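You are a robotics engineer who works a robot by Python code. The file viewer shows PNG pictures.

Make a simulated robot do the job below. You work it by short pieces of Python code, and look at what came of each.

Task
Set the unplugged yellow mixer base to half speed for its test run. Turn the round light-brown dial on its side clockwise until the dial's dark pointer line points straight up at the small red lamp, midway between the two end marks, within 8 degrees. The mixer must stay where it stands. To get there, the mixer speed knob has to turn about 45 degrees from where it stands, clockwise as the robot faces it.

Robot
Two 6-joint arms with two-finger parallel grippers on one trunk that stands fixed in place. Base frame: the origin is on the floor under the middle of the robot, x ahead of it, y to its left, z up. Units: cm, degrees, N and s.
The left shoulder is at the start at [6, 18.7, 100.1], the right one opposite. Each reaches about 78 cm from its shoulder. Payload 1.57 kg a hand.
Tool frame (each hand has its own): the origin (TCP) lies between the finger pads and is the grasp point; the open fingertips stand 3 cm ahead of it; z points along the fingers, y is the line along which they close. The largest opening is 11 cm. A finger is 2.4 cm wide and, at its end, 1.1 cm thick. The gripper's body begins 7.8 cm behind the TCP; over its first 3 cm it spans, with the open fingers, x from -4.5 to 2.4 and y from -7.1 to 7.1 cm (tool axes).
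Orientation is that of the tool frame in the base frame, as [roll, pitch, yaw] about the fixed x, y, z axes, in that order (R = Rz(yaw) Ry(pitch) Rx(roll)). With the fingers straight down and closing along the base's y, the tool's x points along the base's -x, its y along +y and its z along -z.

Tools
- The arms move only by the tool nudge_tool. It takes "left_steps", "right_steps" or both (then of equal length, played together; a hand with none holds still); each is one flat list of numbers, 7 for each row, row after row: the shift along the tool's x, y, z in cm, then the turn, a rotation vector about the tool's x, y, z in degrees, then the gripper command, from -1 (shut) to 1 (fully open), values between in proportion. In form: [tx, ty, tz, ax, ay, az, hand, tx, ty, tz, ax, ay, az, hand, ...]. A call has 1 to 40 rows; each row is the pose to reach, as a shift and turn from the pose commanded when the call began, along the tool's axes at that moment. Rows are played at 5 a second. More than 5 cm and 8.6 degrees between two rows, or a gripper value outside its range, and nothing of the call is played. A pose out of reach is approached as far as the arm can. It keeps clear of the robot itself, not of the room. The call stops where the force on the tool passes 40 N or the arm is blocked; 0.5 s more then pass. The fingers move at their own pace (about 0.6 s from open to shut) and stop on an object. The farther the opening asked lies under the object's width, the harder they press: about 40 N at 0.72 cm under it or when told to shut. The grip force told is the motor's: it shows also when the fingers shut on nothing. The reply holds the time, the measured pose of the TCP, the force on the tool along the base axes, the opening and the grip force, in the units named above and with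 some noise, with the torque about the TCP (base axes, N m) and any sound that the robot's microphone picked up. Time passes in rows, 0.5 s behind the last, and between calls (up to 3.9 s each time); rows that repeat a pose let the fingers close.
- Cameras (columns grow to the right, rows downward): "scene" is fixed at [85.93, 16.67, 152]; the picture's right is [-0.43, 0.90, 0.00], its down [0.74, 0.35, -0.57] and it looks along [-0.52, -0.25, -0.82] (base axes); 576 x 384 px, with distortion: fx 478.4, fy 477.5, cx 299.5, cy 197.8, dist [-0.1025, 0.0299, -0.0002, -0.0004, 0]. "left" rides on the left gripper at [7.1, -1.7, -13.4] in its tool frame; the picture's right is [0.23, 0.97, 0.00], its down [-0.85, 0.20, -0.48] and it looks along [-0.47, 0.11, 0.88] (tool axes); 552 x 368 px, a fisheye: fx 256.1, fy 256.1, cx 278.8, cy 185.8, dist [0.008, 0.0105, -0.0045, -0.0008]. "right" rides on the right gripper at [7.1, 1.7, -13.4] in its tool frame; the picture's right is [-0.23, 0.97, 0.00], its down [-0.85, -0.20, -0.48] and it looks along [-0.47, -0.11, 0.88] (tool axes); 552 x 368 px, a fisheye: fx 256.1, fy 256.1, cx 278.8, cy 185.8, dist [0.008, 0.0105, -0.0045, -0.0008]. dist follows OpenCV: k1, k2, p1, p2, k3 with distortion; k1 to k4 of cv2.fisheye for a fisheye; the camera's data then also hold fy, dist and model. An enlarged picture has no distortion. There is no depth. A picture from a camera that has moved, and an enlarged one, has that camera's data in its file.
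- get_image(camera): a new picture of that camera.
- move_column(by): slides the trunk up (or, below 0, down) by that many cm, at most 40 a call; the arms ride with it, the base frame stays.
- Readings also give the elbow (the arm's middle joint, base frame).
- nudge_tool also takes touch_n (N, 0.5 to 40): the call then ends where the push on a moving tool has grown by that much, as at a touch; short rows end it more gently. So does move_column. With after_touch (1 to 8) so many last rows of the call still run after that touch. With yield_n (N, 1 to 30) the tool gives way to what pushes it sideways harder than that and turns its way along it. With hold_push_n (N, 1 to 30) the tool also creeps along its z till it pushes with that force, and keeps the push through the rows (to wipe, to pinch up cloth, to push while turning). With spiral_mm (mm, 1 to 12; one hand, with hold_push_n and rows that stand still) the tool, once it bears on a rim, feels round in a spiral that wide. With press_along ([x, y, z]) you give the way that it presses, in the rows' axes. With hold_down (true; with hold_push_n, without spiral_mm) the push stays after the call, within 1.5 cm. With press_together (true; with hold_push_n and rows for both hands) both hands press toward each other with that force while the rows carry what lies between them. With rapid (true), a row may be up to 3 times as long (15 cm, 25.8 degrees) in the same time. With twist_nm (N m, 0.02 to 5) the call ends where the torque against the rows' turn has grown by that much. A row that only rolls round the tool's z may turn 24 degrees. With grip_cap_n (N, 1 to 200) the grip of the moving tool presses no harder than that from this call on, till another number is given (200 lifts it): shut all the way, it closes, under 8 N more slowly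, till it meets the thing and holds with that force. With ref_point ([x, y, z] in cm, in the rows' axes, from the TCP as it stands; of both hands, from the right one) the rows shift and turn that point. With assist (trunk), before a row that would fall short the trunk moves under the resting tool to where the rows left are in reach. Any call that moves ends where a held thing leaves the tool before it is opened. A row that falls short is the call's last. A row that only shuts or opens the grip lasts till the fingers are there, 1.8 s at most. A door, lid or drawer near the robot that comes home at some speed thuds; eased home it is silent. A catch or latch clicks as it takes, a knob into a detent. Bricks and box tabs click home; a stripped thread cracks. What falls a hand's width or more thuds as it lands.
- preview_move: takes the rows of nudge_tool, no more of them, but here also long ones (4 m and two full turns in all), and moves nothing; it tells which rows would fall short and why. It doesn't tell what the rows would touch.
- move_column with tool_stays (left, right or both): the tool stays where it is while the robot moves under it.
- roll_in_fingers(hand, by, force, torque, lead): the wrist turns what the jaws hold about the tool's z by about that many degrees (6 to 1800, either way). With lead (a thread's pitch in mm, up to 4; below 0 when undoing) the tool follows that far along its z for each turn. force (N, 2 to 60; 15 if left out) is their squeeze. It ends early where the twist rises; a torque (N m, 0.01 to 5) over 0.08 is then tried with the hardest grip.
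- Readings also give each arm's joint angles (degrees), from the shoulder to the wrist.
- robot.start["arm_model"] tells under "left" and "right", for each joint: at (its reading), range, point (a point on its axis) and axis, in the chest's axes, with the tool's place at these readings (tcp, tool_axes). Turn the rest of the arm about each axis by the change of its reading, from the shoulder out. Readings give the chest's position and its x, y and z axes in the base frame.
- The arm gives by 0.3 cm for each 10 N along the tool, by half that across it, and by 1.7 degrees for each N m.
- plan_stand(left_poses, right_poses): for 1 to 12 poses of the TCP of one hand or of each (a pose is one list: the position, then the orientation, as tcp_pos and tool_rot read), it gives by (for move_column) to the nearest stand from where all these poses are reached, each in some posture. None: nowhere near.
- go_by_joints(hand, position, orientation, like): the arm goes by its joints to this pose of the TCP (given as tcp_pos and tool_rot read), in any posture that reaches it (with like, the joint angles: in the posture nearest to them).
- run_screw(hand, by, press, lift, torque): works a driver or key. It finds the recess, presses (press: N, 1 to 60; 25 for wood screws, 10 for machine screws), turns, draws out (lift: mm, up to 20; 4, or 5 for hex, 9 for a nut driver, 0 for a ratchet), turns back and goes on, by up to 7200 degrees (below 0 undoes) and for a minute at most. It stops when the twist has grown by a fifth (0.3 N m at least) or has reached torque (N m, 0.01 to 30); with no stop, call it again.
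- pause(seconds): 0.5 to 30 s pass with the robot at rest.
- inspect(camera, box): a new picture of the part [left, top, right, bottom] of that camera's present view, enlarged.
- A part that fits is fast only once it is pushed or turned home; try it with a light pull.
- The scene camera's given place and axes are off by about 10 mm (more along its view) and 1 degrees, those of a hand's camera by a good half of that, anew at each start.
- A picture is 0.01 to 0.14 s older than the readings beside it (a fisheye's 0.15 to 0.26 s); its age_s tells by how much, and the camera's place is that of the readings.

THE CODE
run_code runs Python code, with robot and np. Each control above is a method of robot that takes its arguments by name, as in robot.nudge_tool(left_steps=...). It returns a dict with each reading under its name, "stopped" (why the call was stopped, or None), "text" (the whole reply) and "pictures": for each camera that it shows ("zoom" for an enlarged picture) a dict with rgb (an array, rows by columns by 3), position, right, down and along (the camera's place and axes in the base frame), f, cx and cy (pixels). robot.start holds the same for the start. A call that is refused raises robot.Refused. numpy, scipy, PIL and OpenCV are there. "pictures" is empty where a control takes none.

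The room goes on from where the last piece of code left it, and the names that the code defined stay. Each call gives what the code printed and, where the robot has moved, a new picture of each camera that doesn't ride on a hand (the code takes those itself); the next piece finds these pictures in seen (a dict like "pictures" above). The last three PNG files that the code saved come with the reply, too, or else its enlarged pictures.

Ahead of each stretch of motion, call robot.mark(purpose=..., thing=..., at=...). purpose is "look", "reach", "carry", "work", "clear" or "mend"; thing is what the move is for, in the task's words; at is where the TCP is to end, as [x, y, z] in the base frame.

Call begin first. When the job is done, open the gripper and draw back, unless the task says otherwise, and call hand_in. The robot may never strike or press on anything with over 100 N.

Request:
begin()

```text
The code runs in /workdir/runs/start0.
time_s: 0.0
left_tcp_pos: [44.41, 15.35, 109.43]
left_tool_rot: [-179.9, -0.1, -180.0]
left_wrist_force: [0.0, 0.2, -0.2]
left_torque: [0.02, -0.04, 0.01]
left_grip_width: 11.01
left_finger_force: 0.1
left_joint angles: [-5.0, 24.0, 0.0, 52.8, 0.0, 103.2, 5.0]
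left_elbow: [20.35, 17.53, 124.75]
right_tcp_pos: [49.58, -22.29, 107.3]
right_tool_rot: [-180.0, -0.1, 179.9]
right_wrist_force: [1.0, -0.6, 0.5]
right_torque: [0.0, 0.04, -0.02]
right_grip_width: 10.99
right_finger_force: 0.1
right_joint angles: [4.7, 41.1, 0.0, 27.6, 0.0, 111.3, -4.7]
right_elbow: [27.13, -20.4, 119.48]
trunk travel left (down, up): [-52.9, 46.1]
chest position: [0.17, -0.02, 100.14]
chest axes: [[1.0, -0.0004, -0.0016], [0.0004, 1.0, 0.0002], [0.0016, -0.0002, 1.0]]
at 0 s; pictures: scene
```

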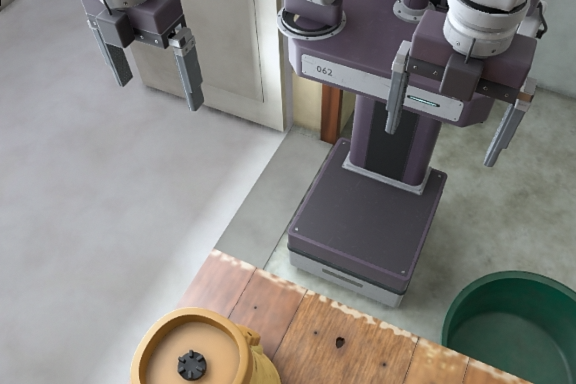

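```python
from PIL import Image
import json
print(robot.start.keys())
print(robot.start['arm_model'])
def save(p,name,s=2):
    im=Image.fromarray(p['rgb']); im=im.resize((im.width*s,im.height*s),Image.LANCZOS); im.save(name)
P={}
for c in ['left','right']:
    r=robot.get_image(camera=c); P[c]=r['pictures'][c]; save(P[c],c+'.png')
    print({k:v for k,v in P[c].items() if k!='rgb'})
r=robot.inspect(camera='scene',box=[110,264,330,384]); z=r['pictures']['zoom']; save(z,'z.png',1)
print({k:v for k,v in z.items() if k!='rgb'})
```

```text
dict_keys(['stopped', 'text', 'time_s', 'left_tcp_pos', 'left_tool_rot', 'left_wrist_force', 'left_torque', 'left_grip_width', 'left_finger_force', 'left_joint angles', 'left_elbow', 'right_tcp_pos', 'right_tool_rot', 'right_wrist_force', 'right_torque', 'right_grip_width', 'right_finger_force', 'right_joint angles', 'right_elbow', 'trunk travel left (down, up)', 'chest position', 'chest axes', 'pictures', 'arm_model'])
{'left': {'at': [-4.98, 23.98, 0.0, 52.78, -0.01, 103.2, 4.96], 'range': [[-129.0, 129.0], [-18.0, 155.0], [0.0, 0.0], [2.0, 147.0], [-164.0, 164.0], [-55.0, 115.0], [-172.0, 172.0]], 'point': [[5.85, 18.76, -9.96], [5.84, 18.76, 0.04], [9.29, 18.46, 7.88], [20.4, 17.49, 24.81], [27.43, 16.88, 29.91], [44.0, 15.43, 33.85], [44.01, 15.43, 26.85]], 'axis': [[-0.0016, 0.0002, 1.0], [0.0869, 0.9962, -0.0001], [0.0, 0.0, 0.0], [0.0869, 0.9962, -0.0001], [-0.9694, 0.0845, -0.2306], [0.0868, 0.9962, 0.0], [-0.0023, 0.0002, 1.0]], 'slides': [False, False, False, False, False, False, False], 'tcp': [44.05, 15.43, 9.55], 'tool_axes': [[-1.0, 0.0004, -0.0023], [0.0004, 1.0, -0.0002], [0.0023, -0.0002, -1.0]]}, 'right': {'at': [4.67, 41.11, 0.0, 27.59, 0.0, 111.26, -4.65], 'range': [[-129.0, 129.0], [-18.0, 155.0], [0.0, 0.0], [2.0,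 147.0], [-164.0, 164.0], [-55.0, 115.0], [-172.0, 172.0]], 'point': [[5.85, -18.72, -9.95], [5.84, -18.72, 0.05], [11.44, -19.17, 6.51], [27.03, -20.45, 19.41], [33.28, -20.96, 25.46], [49.14, -22.26, 31.69], [49.16, -22.26, 24.69]], 'axis': [[0.0016, -0.0002, -1.0], [0.0815, 0.9967, -0.0001], [0.0, 0.0, 0.0], [0.0815, 0.9967, -0.0001], [0.928, -0.0759, 0.3648], [0.0815, 0.9967, -0.0001], [0.0023, -0.0003, -1.0]], 'slides': [False, False, False, False, False, False, False], 'tcp': [49.2, -22.26, 7.39], 'tool_axes': [[-1.0, 0.0004, -0.0023], [0.0004, 1.0, -0.0003], [0.0023, -0.0003, -1.0]]}}
{'position': array([ 37.25,  13.8 , 122.89]), 'right': array([-2.246e-01,  9.744e-01, -4.000e-04]), 'down': array([0.8567, 0.1977, 0.4765]), 'along': array([ 0.4644,  0.1066, -0.8792]), 'f': 256.1, 'cx': 278.8, 'cy': 185.8, 'fy': 256.1, 'dist': array([ 0.008 ,  0.0105, -0.0045, -0.0008]), 'model': 'fisheye', 'age_s': 0.222}
{'position': array([ 42.43, -20.66, 120.59]), 'right': array([0.2268, 0.974 , 0.0015]), 'down': array([ 0.8556, -0.2   ,  0.4774]), 'along': array([ 0.4653, -0.107 , -0.8786]), 'f': 256.1, 'cx': 278.8, 'cy': 185.8, 'fy': 256.1, 'dist': array([ 0.008 ,  0.0105, -0.0045, -0.0008]), 'model': 'fisheye', 'age_s': 0.237}
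{'position': array([ 85.93,  16.67, 152.  ]), 'right': array([-0.4318,  0.9019,  0.    ]), 'down': array([ 0.7387,  0.3537, -0.5737]), 'along': array([-0.5175, -0.2478, -0.8191]), 'f': 1217.2, 'cx': 496.9, 'cy': -137.5, 'age_s': 0.11}
at 0 s; pictures: left.png, right.png, z.png
```

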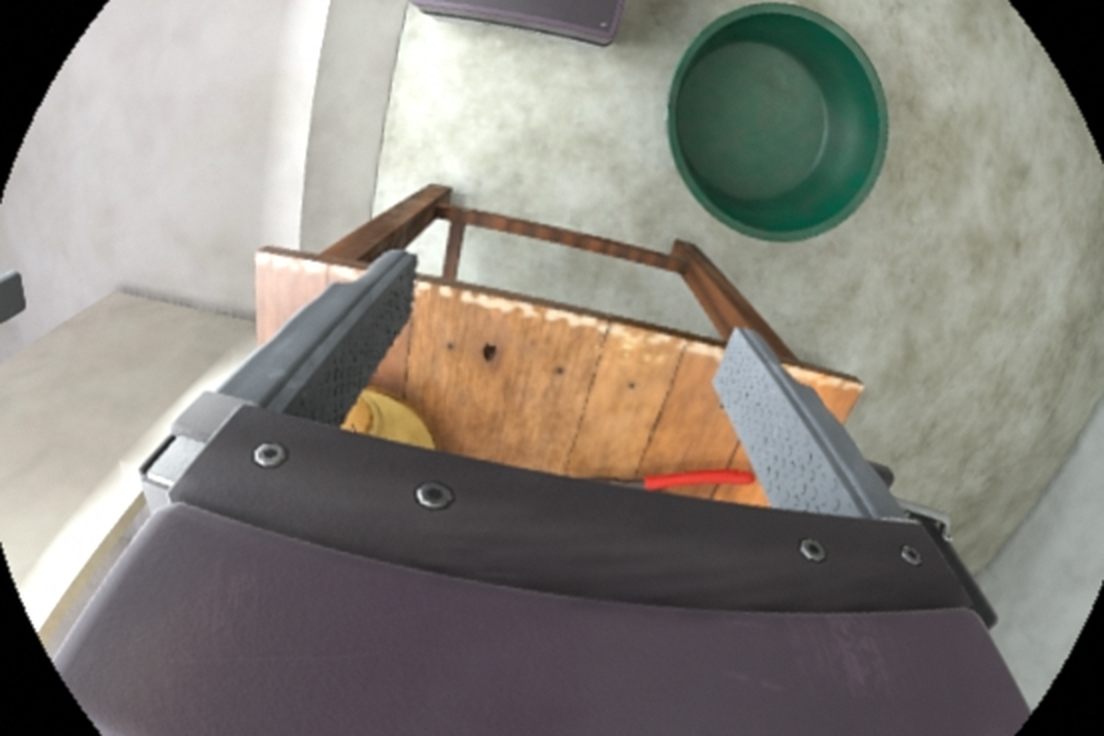

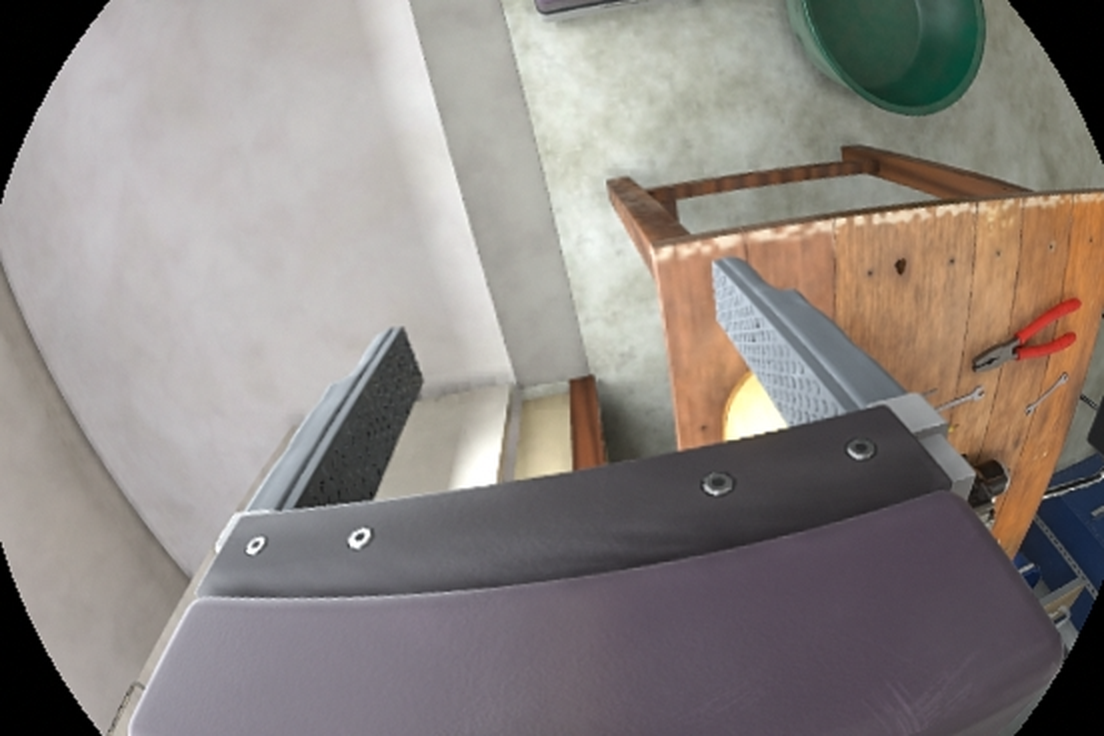

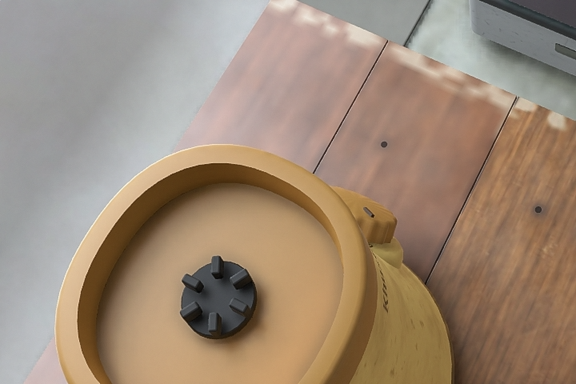

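```python
import cv2
from scipy.spatial.transform import Rotation as Rot
def ray(p,u,v):
    if p.get('model')=='fisheye':
        K=np.array([[p['f'],0,p['cx']],[0,p['fy'],p['cy']],[0,0,1.]])
        x,y=cv2.fisheye.undistortPoints(np.array([[[u,v]]],float),K,np.array(p['dist'],float))[0,0]
    elif p.get('dist') is not None:
        K=np.array([[p['f'],0,p['cx']],[0,p['fy'],p['cy']],[0,0,1.]])
        x,y=cv2.undistortPoints(np.array([[[u,v]]],float),K,np.array(p['dist'],float))[0,0]
    else:
        x=(u-p['cx'])/p['f']; y=(v-p['cy'])/p['f']
    d=np.array(p['along'])+x*np.array(p['right'])+y*np.array(p['down'])
    return np.array(p['position'],float), d/np.linalg.norm(d)
def tri(rs):
    A=np.zeros((3,3));b=np.zeros(3)
    for o,d in rs:
        M=np.eye(3)-np.outer(d,d);A+=M;b+=M@o
    X=np.linalg.solve(A,b)
    return X,[round(float(np.linalg.norm(np.cross(X-o,d))),2) for o,d in rs]
P['scene']=robot.start['pictures']['scene']
print('knot',tri([ray(P['scene'],340,342),ray(P['left'],489/2,351/2),ray(P['right'],900/2,266/2)]))
print('corner',tri([ray(P['scene'],213,249),ray(P['left'],257/2,251/2),ray(P['right'],656/2,249/2)]))
Z={}
Z['s']=robot.inspect(camera='scene',box=[210,310,306,374])['pictures']['zoom']; save(Z['s'],'zs.png',2)
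Z['l']=robot.inspect(camera='left',box=[150,175,240,235])['pictures']['zoom']; save(Z['l'],'zl.png',2)
save(P['scene'],'sc.png')
for k in Z: print({a:v for a,v in Z[k].items() if a!='rgb'},Z[k]['rgb'].shape)
```

```text
knot (array([61.31065389, 11.80267333, 76.26591495]), [0.44, 0.34, 0.68])
corner (array([ 55.30084163, -14.73885167,  76.48270758]), [0.57, 0.62, 0.36])
{'position': array([ 85.93,  16.67, 152.  ]), 'right': array([-0.4318,  0.9019,  0.    ]), 'down': array([ 0.7387,  0.3537, -0.5737]), 'along': array([-0.5175, -0.2478, -0.8191]), 'f': 2758.0, 'cx': 531.2, 'cy': -651.9, 'age_s': 0.11} (384, 576, 3)
{'position': array([ 37.25,  13.8 , 122.89]), 'right': array([-2.246e-01,  9.744e-01, -4.000e-04]), 'down': array([0.8567, 0.1977, 0.4765]), 'along': array([ 0.4644,  0.1066, -0.8792]), 'f': 1370.3, 'cx': 761.2, 'cy': 161.9, 'age_s': 0.222} (552, 552, 3)
at 0 s; pictures: zs.png, zl.png, sc.png
```

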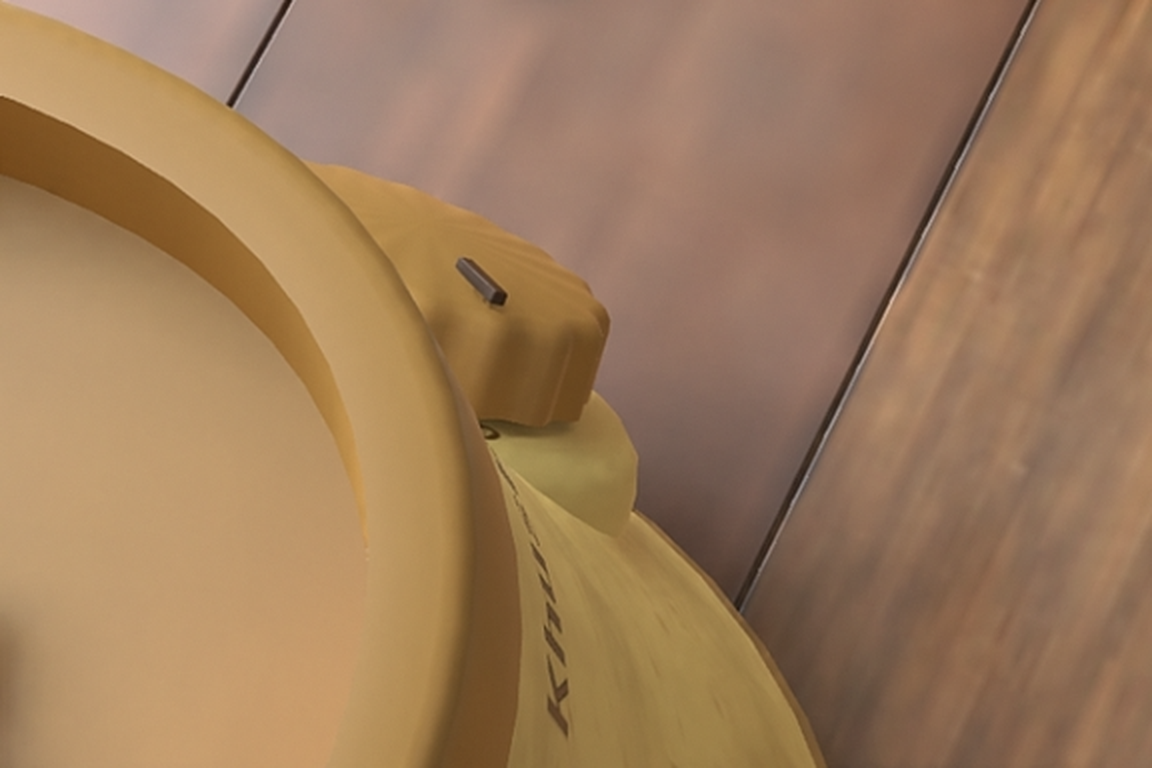

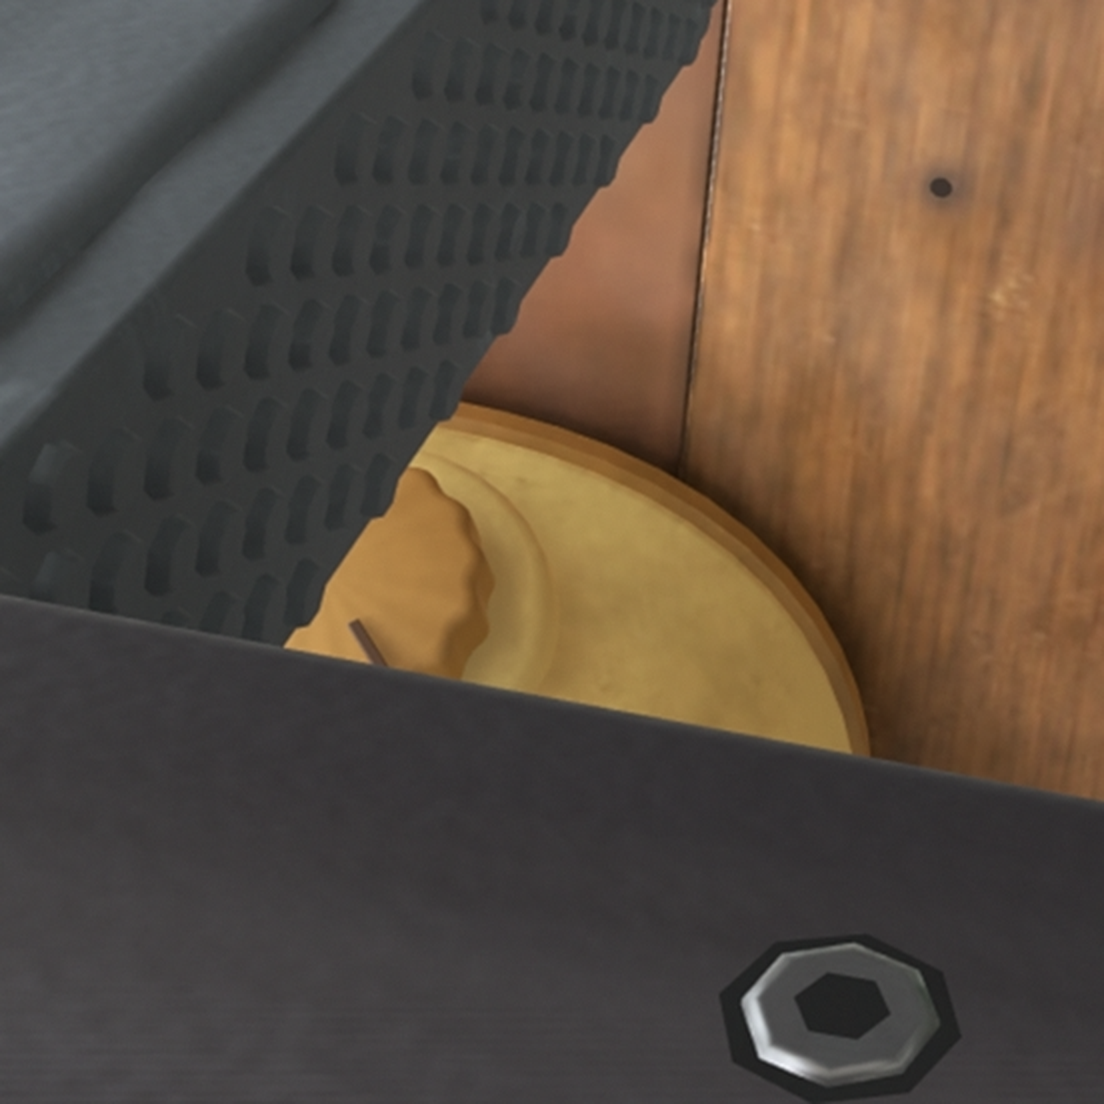

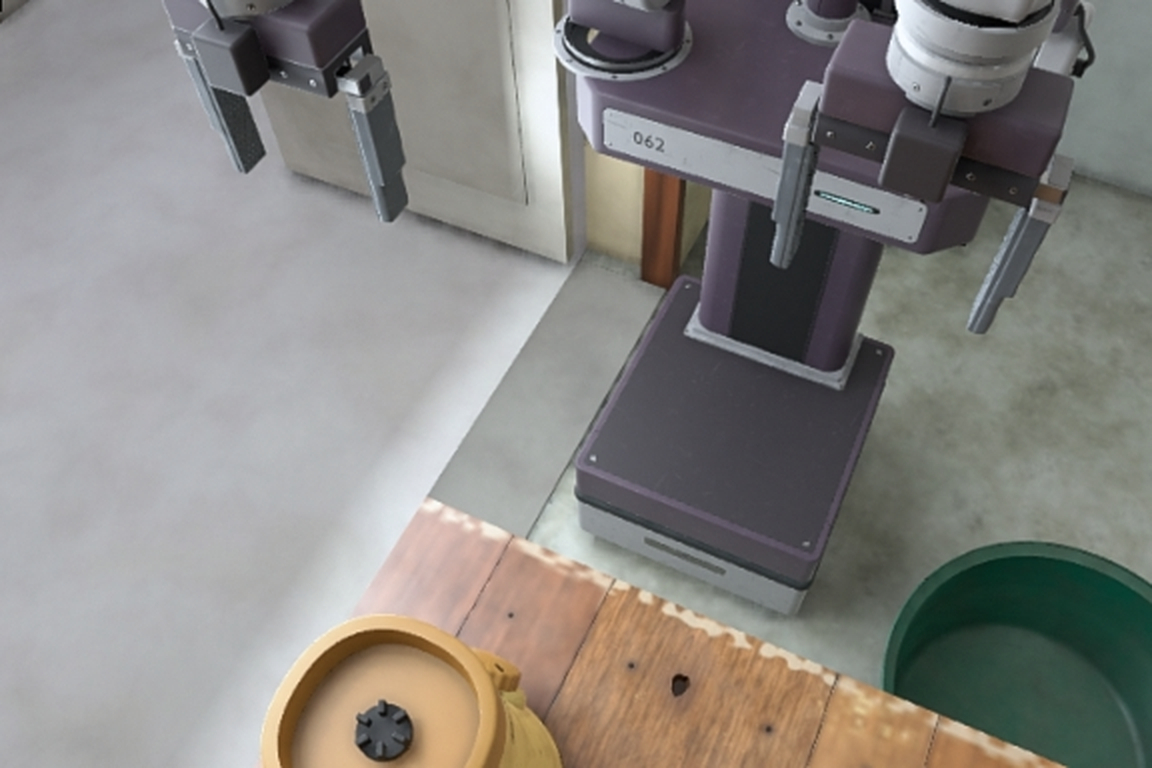

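```python
print('ptr inner',tri([ray(Z['s'],463/2,262/2),ray(Z['l'],355/2,622/2)]))
print('nail',tri([ray(z,538,210),ray(Z['l'],940/2,187/2)]))
def onz(p,u,v,h):
    o,d=ray(p,u,v); return o+d*(h-o[2])/d[2]
for h in (92,95,98,101): print('coupler',h,onz(z,217,297,h), onz(z,217,145,h),onz(z,55,320,h),onz(z,378,290,h))
for uv in [(460,402),(560,424),(680,474),(780,560),(840,650),(870,750)]: print(onz(Z['l'],uv[0]/2,uv[1]/2,77.5))
for uv in [(635,510),(740,612),(825,765)]: print(onz(Z['s'],uv[0]/2,uv[1]/2,77.5))
Z['r']=robot.inspect(camera='right',box=[340,165,420,235])['pictures']['zoom']; save(Z['r'],'zr.png',2)
```

```text
ptr inner (array([6.79348476e+01, 1.36884995e-02, 8.40841654e+01]), [0.31, 0.31])
nail (array([61.30925291,  7.94674828, 76.63017456]), [0.2, 0.2])
coupler 92 [76.87546073 -2.60564965 92.        ] [70.38192314 -6.8388623  92.        ] [81.11212455 -8.97656593 92.        ] [73.23871402  4.22573421 92.        ]
coupler 95 [77.32818769 -1.64186717 95.        ] [71.15932699 -5.66341919 95.        ] [81.35301832 -7.69423764 95.        ] [73.87327832  4.8479475  95.        ]
coupler 98 [77.78091465 -0.67808469 98.        ] [71.93673083 -4.48797607 98.        ] [81.5939121  -6.41190934 98.        ] [74.50784262  5.47016079 98.        ]
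coupler 101 [ 78.23364162   0.2856978  101.        ] [ 72.71413467  -3.31253296 101.        ] [ 81.83480587  -5.12958104 101.        ] [ 75.14240692   6.09237408 101.        ]
[67.45472183 -0.12395673 77.5       ]
[67.51885821  1.77102211 77.5       ]
[68.13513756  4.11101309 77.5       ]
[69.69786963  6.20005235 77.5       ]
[71.59631848  7.59126921 77.5       ]
[73.96189569  8.46536846 77.5       ]
[68.1032236   1.78274203 77.5       ]
[68.68692601  3.6722863  77.5       ]
[69.94883578  5.58004615 77.5       ]
at 0 s; pictures: zr.png
```

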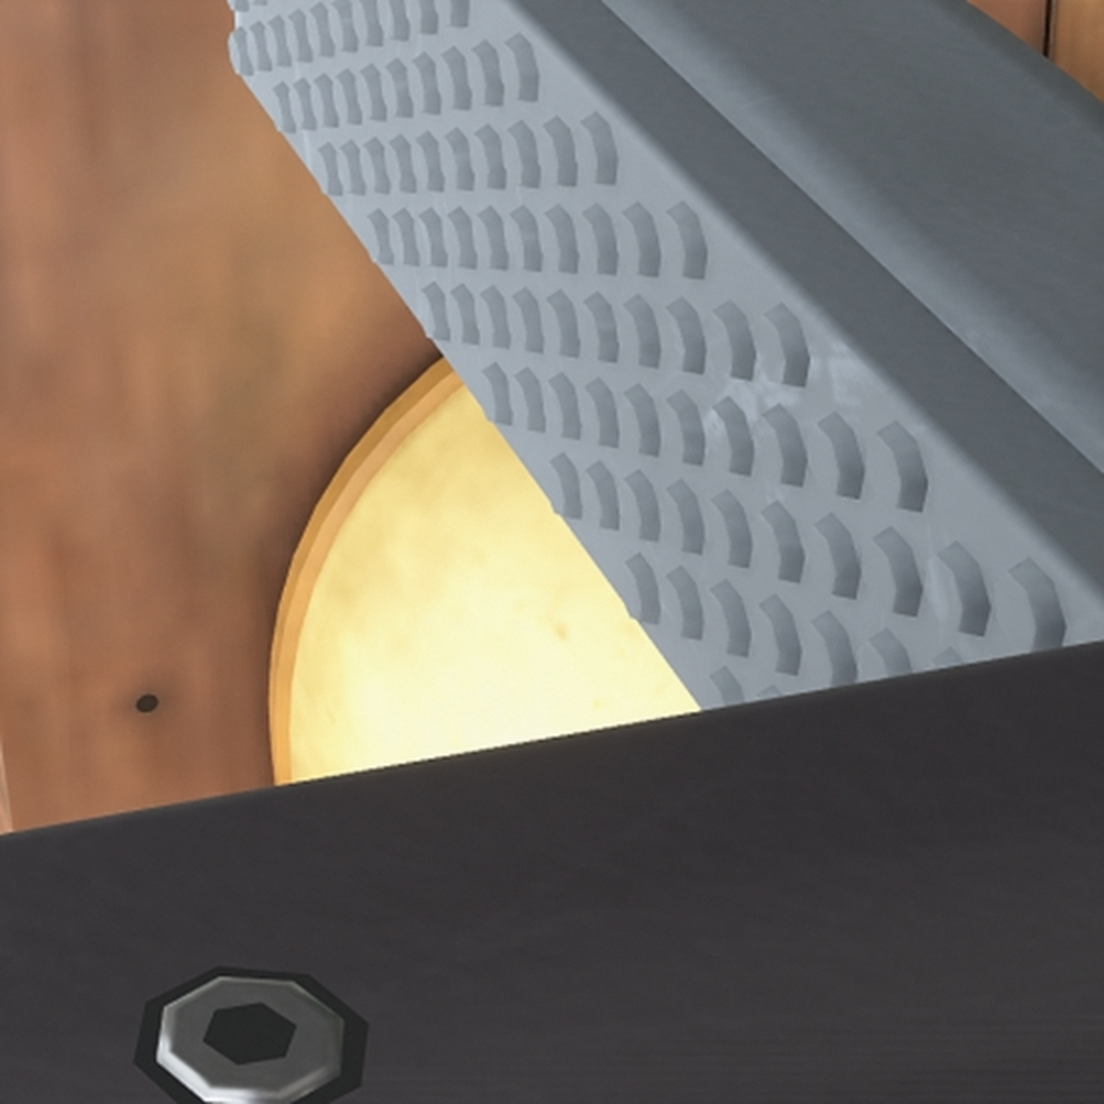

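```python
np.set_printoptions(precision=2,suppress=True)
pts=[onz(Z['l'],uv[0]/2,uv[1]/2,77.5) for uv in [(460,402),(560,424),(680,474),(780,560),(840,650),(870,750)]]
pr=[onz(Z['r'],uv[0]/2,uv[1]/2,77.5) for uv in [(443,357),(380,412),(325,487),(288,570),(270,680),(275,783)]]
print(np.array(pr))
A=np.array(pts+pr)[:,:2]
s=np.linalg.lstsq(np.c_[2*A,np.ones(len(A))],(A**2).sum(1),rcond=None)[0]; print(s[:2],np.sqrt(s[2]+s[:2]@s[:2]),np.linalg.norm(A-s[:2],axis=1))
# dial side ridges in scene picture: direction lies in plane
o,d1=ray(Z['s'],574/2,335/2);o,d2=ray(Z['s'],549/2,424/2)
n=np.cross(d1,d2);n/=np.linalg.norm(n);print(n)
for tilt in (0,5,10,15,20,25):
    best=min(np.arange(-60,60,.5),key=lambda a:abs(n@np.array([np.cos(np.radians(tilt))*np.cos(np.radians(a)),np.cos(np.radians(tilt))*np.sin(np.radians(a)),-np.sin(np.radians(tilt))])))
    print(tilt,best)
for uv in [(310,163),(608,320),(430,225),(500,297)]: print(onz(Z['s'],uv[0]/2,uv[1]/2,83.5))
```

```text
[[ 69.46  -7.    77.5 ]
 [ 70.3   -8.09  77.5 ]
 [ 71.58  -9.08  77.5 ]
 [ 73.13  -9.81  77.5 ]
 [ 75.4  -10.28  77.5 ]
 [ 77.7  -10.35  77.5 ]]
[76.83 -0.71] 9.74555436200783 [9.39 9.63 9.94 9.93 9.81 9.61 9.69 9.85 9.88 9.83 9.68 9.68]
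[ 0.22 -0.96  0.16]
0 13.0
5 12.0
10 11.0
15 10.5
20 9.5
25 8.5
[67.45 -2.84 83.5 ]
[67.59  1.56 83.5 ]
[67.49 -1.06 83.5 ]
[67.92  0.19 83.5 ]
at 0 s; pictures: none, as the robot has not moved
```

```python
from scipy.optimize import least_squares
AM=robot.start['arm_model']
def fk(h,q,chest=np.array([0.17,-0.02,100.14]),allp=False):
    m=AM[h]; R=np.eye(3); t=np.zeros(3); ps=[]
    for i in range(7):
        a=np.array(m['axis'][i]);p=np.array(m['point'][i]); ps.append(R@p+t+chest)
        if np.linalg.norm(a)<.5: continue
        Ri=Rot.from_rotvec(a/np.linalg.norm(a)*np.radians(q[i]-m['at'][i])).as_matrix()
        t=t+R@(p-Ri@p); R=R@Ri
    out=(R@np.array(m['tcp'])+t+chest, R@np.array(m['tool_axes']).T)
    return out+(ps,) if allp else out
idx=[0,1,3,4,5,6]
def ik(h,p,R,q0,dz=0):
    ch=np.array([0.17,-0.02,100.14+dz]); rg=np.array(AM[h]['range'])[idx]
    def f(x):
        q=np.zeros(7);q[idx]=x;pp,RR=fk(h,q,ch)
        return np.r_[pp-p,20*Rot.from_matrix(RR@R.T).as_rotvec()]
    s=least_squares(f,np.clip(np.array(q0,float)[idx],rg[:,0]+.1,rg[:,1]-.1),bounds=(rg[:,0],rg[:,1]))
    q=np.zeros(7);q[idx]=s.x;return q,np.linalg.norm(s.fun)
def Rtool(yaw,tilt,roll):
    zt=np.array([np.cos(np.radians(tilt))*np.cos(np.radians(yaw)),np.cos(np.radians(tilt))*np.sin(np.radians(yaw)),-np.sin(np.radians(tilt))])
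    y=np.cross([0,0,1],zt);y/=np.linalg.norm(y);x=np.cross(y,zt)
    return np.c_[x,y,zt]@Rot.from_euler('z',roll,degrees=True).as_matrix()
D=np.array([67.6,-0.8,83.5])
for h in ('left','right'):
  for dz in (0,-25):
    for back in (14,0):
      for roll in (-22,22):
        R=Rtool(0,15,roll);p=D-back*R[:,2]
        sol=[]
        for q0 in ([0,50,0,70,0,-30,0],[0,50,0,70,120,40,-120],[0,50,0,70,-120,40,120],[0,50,0,70,120,40,120],[0,50,0,70,-120,40,-120]):
            q,e=ik(h,p,R,q0,dz)
            if e<.1 and not any(np.allclose(q,s,atol=1) for s in sol): sol.append(q)
        print(h,dz,back,roll,[list(np.round(s).astype(int).tolist()) for s in sol])
```

```text
left 0 14 -22 [[-38, 47, 0, 122, -139, 66, -166]]
left 0 14 22 [[-38, 47, 0, 122, -139, 66, 150]]
left 0 0 -22 [[-27, 64, 0, 85, 36, -49, 4]]
left 0 0 22 [[-27, 64, 0, 85, 36, -49, -40], [-27, 64, 0, 85, -144, 49, 140]]
left -25 14 -22 [[-38, 9, 0, 110, 76, -38, -39], [-38, 9, 0, 110, -104, 38, 141]]
left -25 14 22 [[-38, 9, 0, 110, 76, -38, -83], [-38, 9, 0, 110, -104, 38, 97]]
left -25 0 -22 [[-27, 34, 0, 81, 75, -27, -43], [-27, 34, 0, 81, -105, 27, 137]]
left -25 0 22 [[-27, 34, 0, 81, 75, -27, -87], [-27, 34, 0, 81, -105, 27, 93]]
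right 0 14 -22 [[-36, 46, 0, 124, -142, 67, 152]]
right 0 14 22 [[-36, 46, 0, 124, -142, 67, -164]]
right 0 0 -22 [[-25, 63, 0, 88, 33, -49, -38], [-25, 63, 0, 88, -147, 49, 142]]
right 0 0 22 [[-25, 63, 0, 88, 33, -49, 6]]
right -25 14 -22 [[-36, 7, 0, 113, 74, -36, -81], [-36, 7, 0, 113, -106, 36, 99]]
right -25 14 22 [[-36, 7, 0, 113, 74, -36, -37], [-36, 7, 0, 113, -106, 36, 143]]
right -25 0 -22 [[-25, 32, 0, 83, 71, -26, -84], [-25, 32, 0, 83, -109, 26, 96]]
right -25 0 22 [[-25, 32, 0, 83, 71, -26, -40], [-25, 32, 0, 83, -109, 26, 140]]
at 0 s; pictures: none, as the robot has not moved
```

```python
def pose(r,h='left'):
    return np.array(r[h+'_tcp_pos'],float), Rot.from_euler('xyz',r[h+'_tool_rot'],degrees=True).as_matrix()
def rows_to(p0,R0,p1,R1,n,g0,g1,ease=True):
    dp=R0.T@(p1-p0); rv=Rot.from_matrix(R0.T@R1).as_rotvec(degrees=True); out=[]
    w=np.ones(n)
    if ease and n>=6: w[:2]=[.35,.7]; w[-2:]=[.7,.35]
    S=np.cumsum(w)/w.sum()
    for s in S: out.append(list(dp*s)+list(rv*s)+[g0+(g1-g0)*s])
    return np.array(out)
p0,R0=pose(robot.start)
R1=Rtool(0,16,157.5); p1=D-12*R1[:,2]
rows=rows_to(p0,R0,p1,R1,24,1,1)
q=np.array(robot.start['left_joint angles'])
for r in rows:
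    p=p0+R0@r[:3];R=R0@Rot.from_rotvec(r[3:6],degrees=True).as_matrix()
    q,e=ik('left',p,R,q); ps=fk('left',q,allp=True)[2]
    print(np.round(q),round(e,2),p,R[:,2],ps[5])
print(robot.preview_move(left_steps=rows.ravel().tolist())['text'])
```

```text
[ -6.  25.   0.  53.  -1. 102.   4.] 0.0 [ 44.59  15.09 109.07] [ 0.    0.02 -1.  ] [ 44.5   14.48 133.36]
[ -9.  25.   0.  55.  -5. 100.   2.] 0.0 [ 44.96  14.58 108.36] [ 0.02  0.08 -1.  ] [ 44.52  12.69 132.58]
[-13.  24.   0.  58.  -9.  97.  -1.] 0.0 [ 45.49  13.85 107.33] [ 0.05  0.15 -0.99] [ 44.4   10.19 131.33]
[-16.  24.   0.  62. -13.  93.  -3.] 0.0 [ 46.02  13.12 106.31] [ 0.08  0.22 -0.97] [ 44.1    7.79 129.94]
[-19.  24.   0.  65. -18.  89.  -4.] 0.0 [ 46.55  12.39 105.28] [ 0.12  0.28 -0.95] [ 43.65   5.52 128.41]
[-22.  24.   0.  69. -22.  86.  -6.] 0.0 [ 47.07  11.66 104.26] [ 0.17  0.34 -0.93] [ 43.06   3.39 126.76]
[-25.  25.   0.  73. -27.  82.  -7.] 0.0 [ 47.6   10.93 103.24] [ 0.22  0.39 -0.89] [ 42.34   1.44 124.98]
[-28.  25.   0.  76. -31.  78.  -7.] 0.0 [ 48.13  10.2  102.21] [ 0.27  0.43 -0.86] [ 41.53  -0.32 123.1 ]
[-31.  25.   0.  80. -36.  75.  -8.] 0.0 [ 48.66   9.47 101.19] [ 0.33  0.47 -0.82] [ 40.63  -1.87 121.13]
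[-33.  26.   0.  84. -41.  71.  -8.] 0.0 [ 49.18   8.74 100.17] [ 0.39  0.49 -0.78] [ 39.67  -3.19 119.08]
[-35.  27.   0.  88. -47.  68.  -7.] 0.0 [49.71  8.01 99.14] [ 0.45  0.51 -0.73] [ 38.69  -4.29 116.97]
[-37.  27.   0.  92. -52.  65.  -6.] 0.0 [50.24  7.28 98.12] [ 0.52  0.51 -0.69] [ 37.69  -5.14 114.82]
[-39.  28.   0.  95. -59.  62.  -5.] 0.0 [50.76  6.54 97.1 ] [ 0.58  0.51 -0.64] [ 36.72  -5.75 112.65]
[-40.  30.   0.  99. -66.  60.  -3.] 0.0 [51.29  5.81 96.07] [ 0.64  0.49 -0.59] [ 35.78  -6.13 110.47]
[-41.  31.   0. 102. -73.  58.  -0.] 0.0 [51.82  5.08 95.05] [ 0.7   0.47 -0.55] [ 34.91  -6.27 108.31]
[-42.  33.   0. 105. -81.  56.   2.] 0.0 [52.35  4.35 94.02] [ 0.75  0.43 -0.5 ] [ 34.13  -6.18 106.18]
[-42.  34.   0. 108. -89.  56.   5.] 0.0 [52.87  3.62 93.  ] [ 0.8   0.39 -0.46] [ 33.46  -5.89 104.1 ]
[-42.  36.   0. 110. -97.  55.   8.] 0.0 [53.4   2.89 91.98] [ 0.84  0.34 -0.42] [ 32.92  -5.4  102.08]
[ -42.   38.    0.  113. -106.   56.   10.] 0.0 [53.93  2.16 90.95] [ 0.88  0.28 -0.38] [ 32.52  -4.74 100.16]
[ -41.   41.    0.  115. -115.   57.   12.] 0.0 [54.46  1.43 89.93] [ 0.91  0.22 -0.35] [32.29 -3.93 98.33]
[ -40.   43.    0.  116. -123.   59.   13.] 0.0 [54.98  0.7  88.91] [ 0.94  0.15 -0.32] [32.24 -2.99 96.62]
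[ -38.   45.    0.  117. -132.   60.   13.] 0.0 [55.51 -0.03 87.88] [ 0.95  0.08 -0.29] [32.36 -1.96 95.03]
[ -37.   47.    0.  117. -137.   62.   13.] 0.0 [55.88 -0.54 87.17] [ 0.96  0.03 -0.28] [32.57 -1.19 93.99]
[ -36.   48.    0.  117. -140.   62.   13.] 0.0 [56.06 -0.8  86.81] [ 0.96  0.   -0.28] [32.7 -0.8 93.5]
every row is in reach
at 0 s; pictures: scene
```

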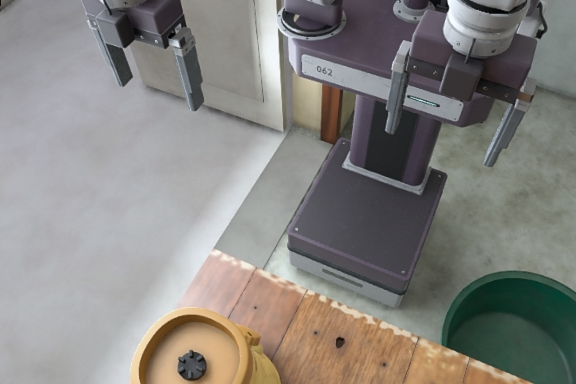

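```python
robot.mark(purpose='reach',thing='mixer speed dial',at=p1.tolist())
r=robot.nudge_tool(left_steps=rows.ravel().tolist()); print(r['text']); last=r
A1=robot.get_image(camera='left')['pictures']['left']; save(A1,'a1.png')
print({k:v for k,v in A1.items() if k!='rgb'})
```

```text
time_s: 5.8
left_tcp_pos: [55.9, -0.6, 86.9]
left_tool_rot: [127.3, -62.6, 55.7]
left_wrist_force: [-0.4, 0.3, -0.1]
left_torque: [0.02, -0.04, -0.01]
left_grip_width: 11.01
left_finger_force: 0.1
left_joint angles: [-36.1, 46.7, 0.0, 118.5, -140.3, 62.1, 12.7]
left_elbow: [24.63, 5.33, 117.24]
right_tcp_pos: [49.58, -22.32, 107.33]
right_tool_rot: [179.9, -0.1, 179.9]
right_wrist_force: [-0.2, -0.5, -0.5]
right_torque: [-0.02, 0.03, 0.0]
right_grip_width: 10.99
right_finger_force: 0.1
right_joint angles: [4.7, 41.4, 0.0, 26.9, 0.0, 111.7, -4.6]
right_elbow: [27.52, -20.4, 119.03]
left joints allow a turn about the tool's z of: [180.0, -160.0]
trunk travel left (down, up): [-52.9, 46.1]
chest position: [0.17, -0.07, 100.14]
chest axes: [[1.0, 0.0, -0.0016], [0.0, 1.0, 0.0007], [0.0016, -0.0007, 1.0]]
{'position': array([44.72,  3.78, 96.49]), 'right': array([ 0.16, -0.81,  0.56]), 'down': array([-0.66, -0.51, -0.55]), 'along': array([ 0.73, -0.28, -0.62]), 'f': 256.1, 'cx': 278.8, 'cy': 185.8, 'fy': 256.1, 'dist': array([ 0.01,  0.01, -0.  , -0.  ]), 'model': 'fisheye', 'age_s': 0.237}
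at 6 s; pictures: scene, a1.png
```

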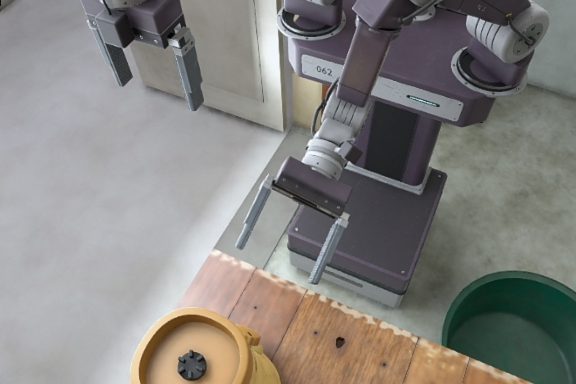

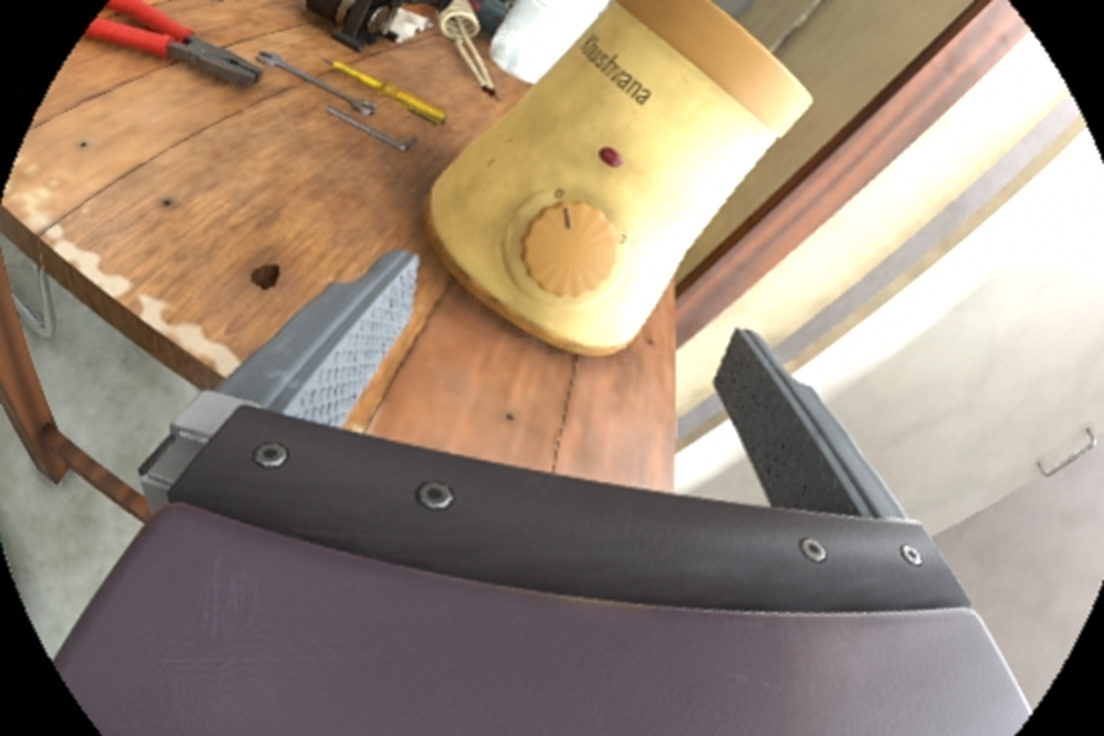

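```python
np.set_printoptions(precision=3,suppress=True)
rr=robot.inspect(camera='left',box=[243,66,335,158]); Z1=rr['pictures']['zoom']; save(Z1,'z1.png',2)
print({k:v for k,v in Z1.items() if k!='rgb'},Z1['rgb'].shape); print(rr['text'])
Z1b=robot.inspect(camera='left',box=[205,0,415,190])['pictures']['zoom']; save(Z1b,'z1b.png',2)
print({k:v for k,v in Z1b.items() if k!='rgb'},Z1b['rgb'].shape)
S1=robot.inspect(camera='scene',box=[205,170,385,290])['pictures']['zoom']; save(S1,'s1.png',2)
```

```text
{'position': array([44.72,  3.78, 96.49]), 'right': array([ 0.162, -0.813,  0.56 ]), 'down': array([-0.66 , -0.511, -0.551]), 'along': array([ 0.734, -0.28 , -0.619]), 'f': 1368.5, 'cx': 215.1, 'cy': 701.3, 'age_s': 0.237} (552, 552, 3)
5.34 times; it has an f, cx and cy of its own
{'position': array([44.72,  3.78, 96.49]), 'right': array([ 0.162, -0.813,  0.56 ]), 'down': array([-0.66 , -0.511, -0.551]), 'along': array([ 0.734, -0.28 , -0.619]), 'f': 505.6, 'cx': 182.4, 'cy': 523.2, 'age_s': 0.237} (552, 552, 3)
at 6 s; pictures: z1.png, z1b.png, s1.png
```

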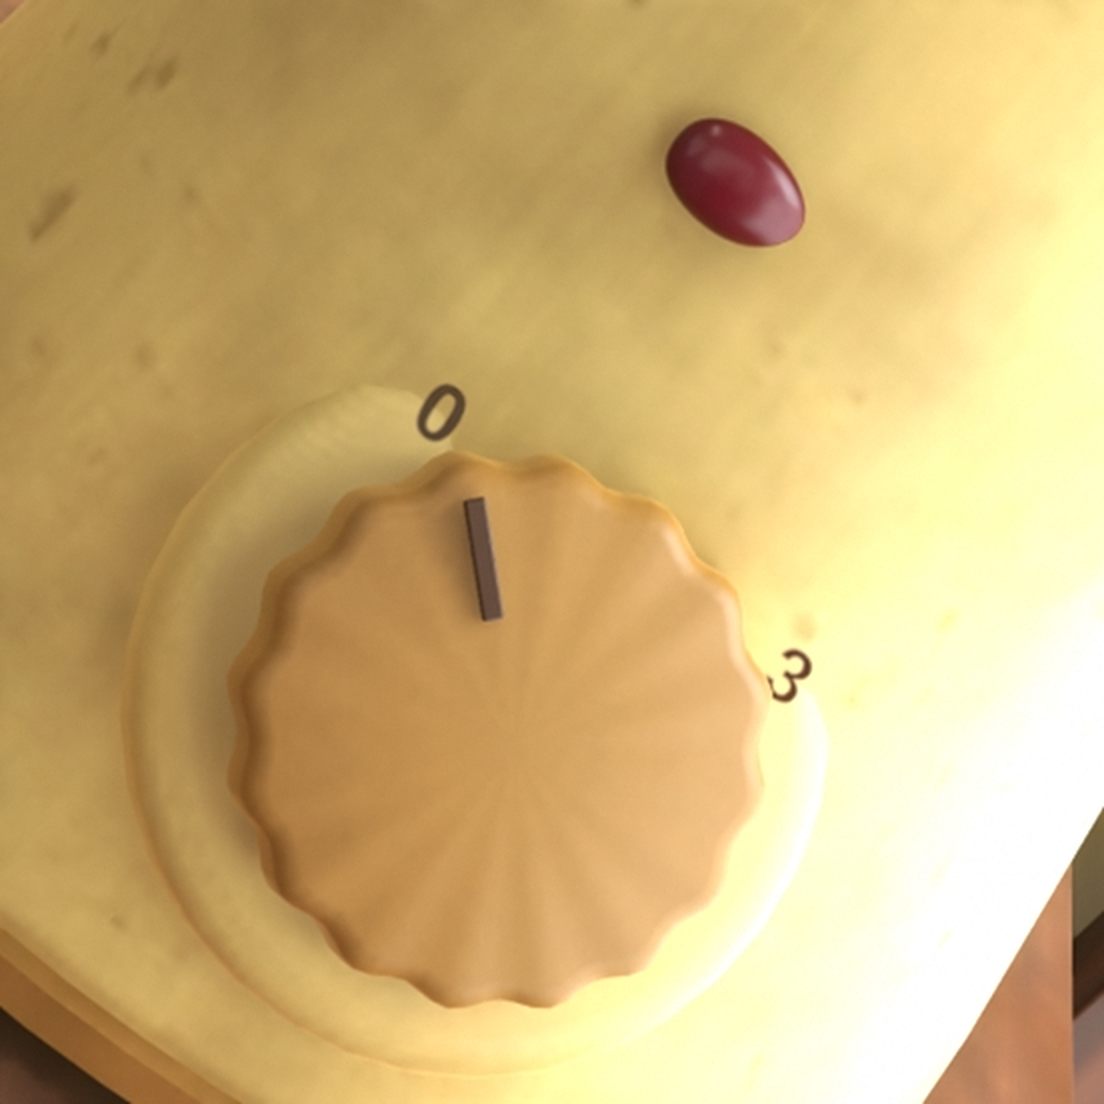

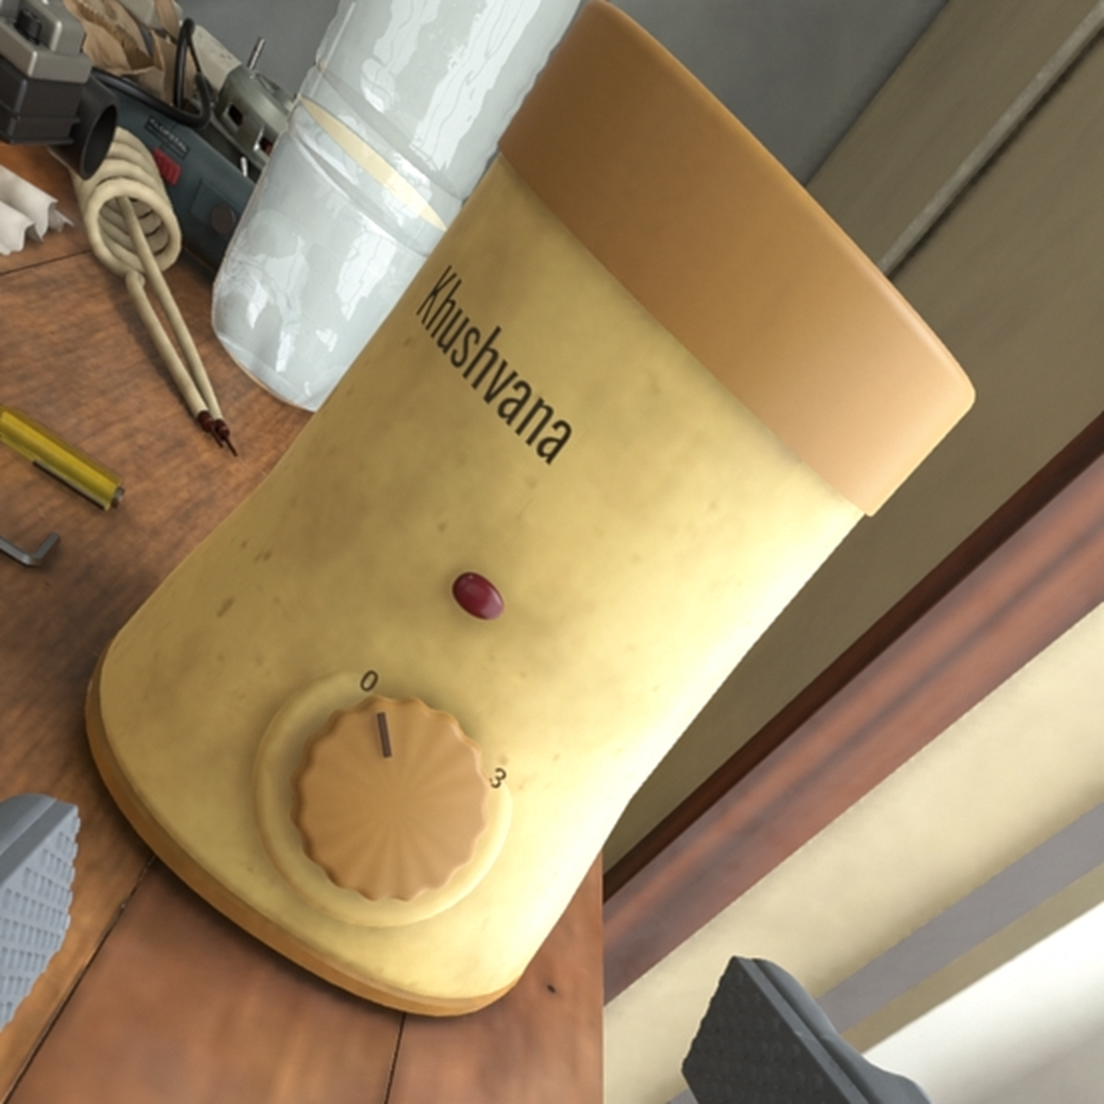

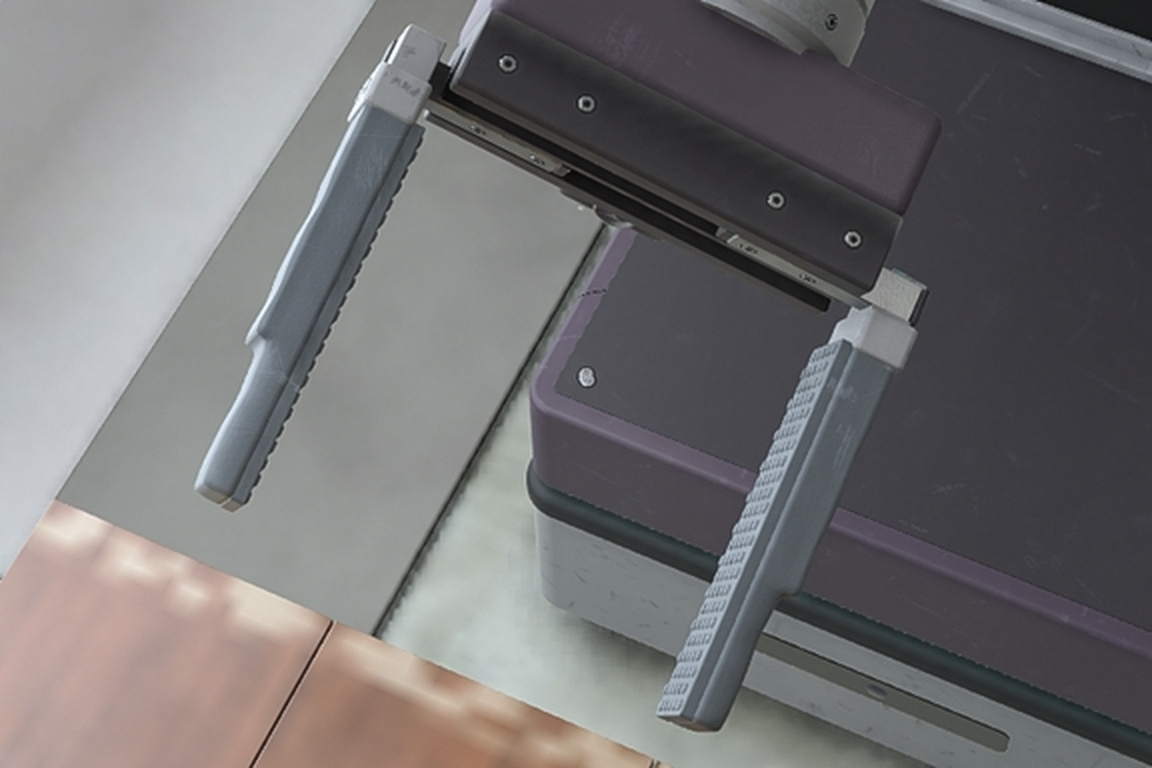

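```python
def proj(p,X):
    X=np.atleast_2d(X)-p['position']; c=np.c_[X@p['right'],X@p['down'],X@p['along']]
    x=c[:,:2]/c[:,2:]
    if p.get('model')=='fisheye':
        r=np.linalg.norm(x,axis=1);t=np.arctan(r);k=p['dist']
        td=t*(1+k[0]*t**2+k[1]*t**4+k[2]*t**6+k[3]*t**8); x=x*(td/r)[:,None]
    elif p.get('dist') is not None:
        k=p['dist'];r2=(x**2).sum(1);x=x*(1+k[0]*r2+k[1]*r2**2)[:,None]
    return x*[p['f'],p.get('fy',p['f'])]+[p['cx'],p['cy']]
print('ptr inner',tri([ray(Z['s'],463/2,262/2),ray(Z['l'],355/2,622/2),ray(Z1,492/2,618/2)]), tri([ray(Z['l'],355/2,622/2),ray(Z1,492/2,618/2)]))
print('ptr inner',tri([ray(Z['s'],463/2,260/2),ray(Z1,492/2,618/2)]))
print('ptr outer',tri([ray(Z['s'],501/2,291/2),ray(Z1,475/2,500/2)]))
print('zero',tri([ray(Z['s'],487/2,431/2),ray(Z1,441/2,412/2)]))
S2=robot.inspect(camera='scene',box=[200,240,416,384])['pictures']['zoom']; save(S2,'s2.png',2)
Z1c=robot.inspect(camera='left',box=[170,110,390,290])['pictures']['zoom']; save(Z1c,'z1c.png',2)
Z1d=robot.inspect(camera='left',box=[255,94,315,154])['pictures']['zoom']; save(Z1d,'z1d.png',2)
```

```text
ptr inner (array([67.923,  0.102, 84.83 ]), [0.27, 0.61, 0.42]) (array([66.683,  0.527, 85.746]), [0.37, 0.37])
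ptr inner (array([68.149, -0.052, 85.159]), [0.01, 0.01])
ptr outer (array([68.464,  0.701, 85.837]), [0.03, 0.03])
zero (array([69.986,  1.294, 85.649]), [0.06, 0.06])
at 6 s; pictures: s2.png, z1c.png, z1d.png
```

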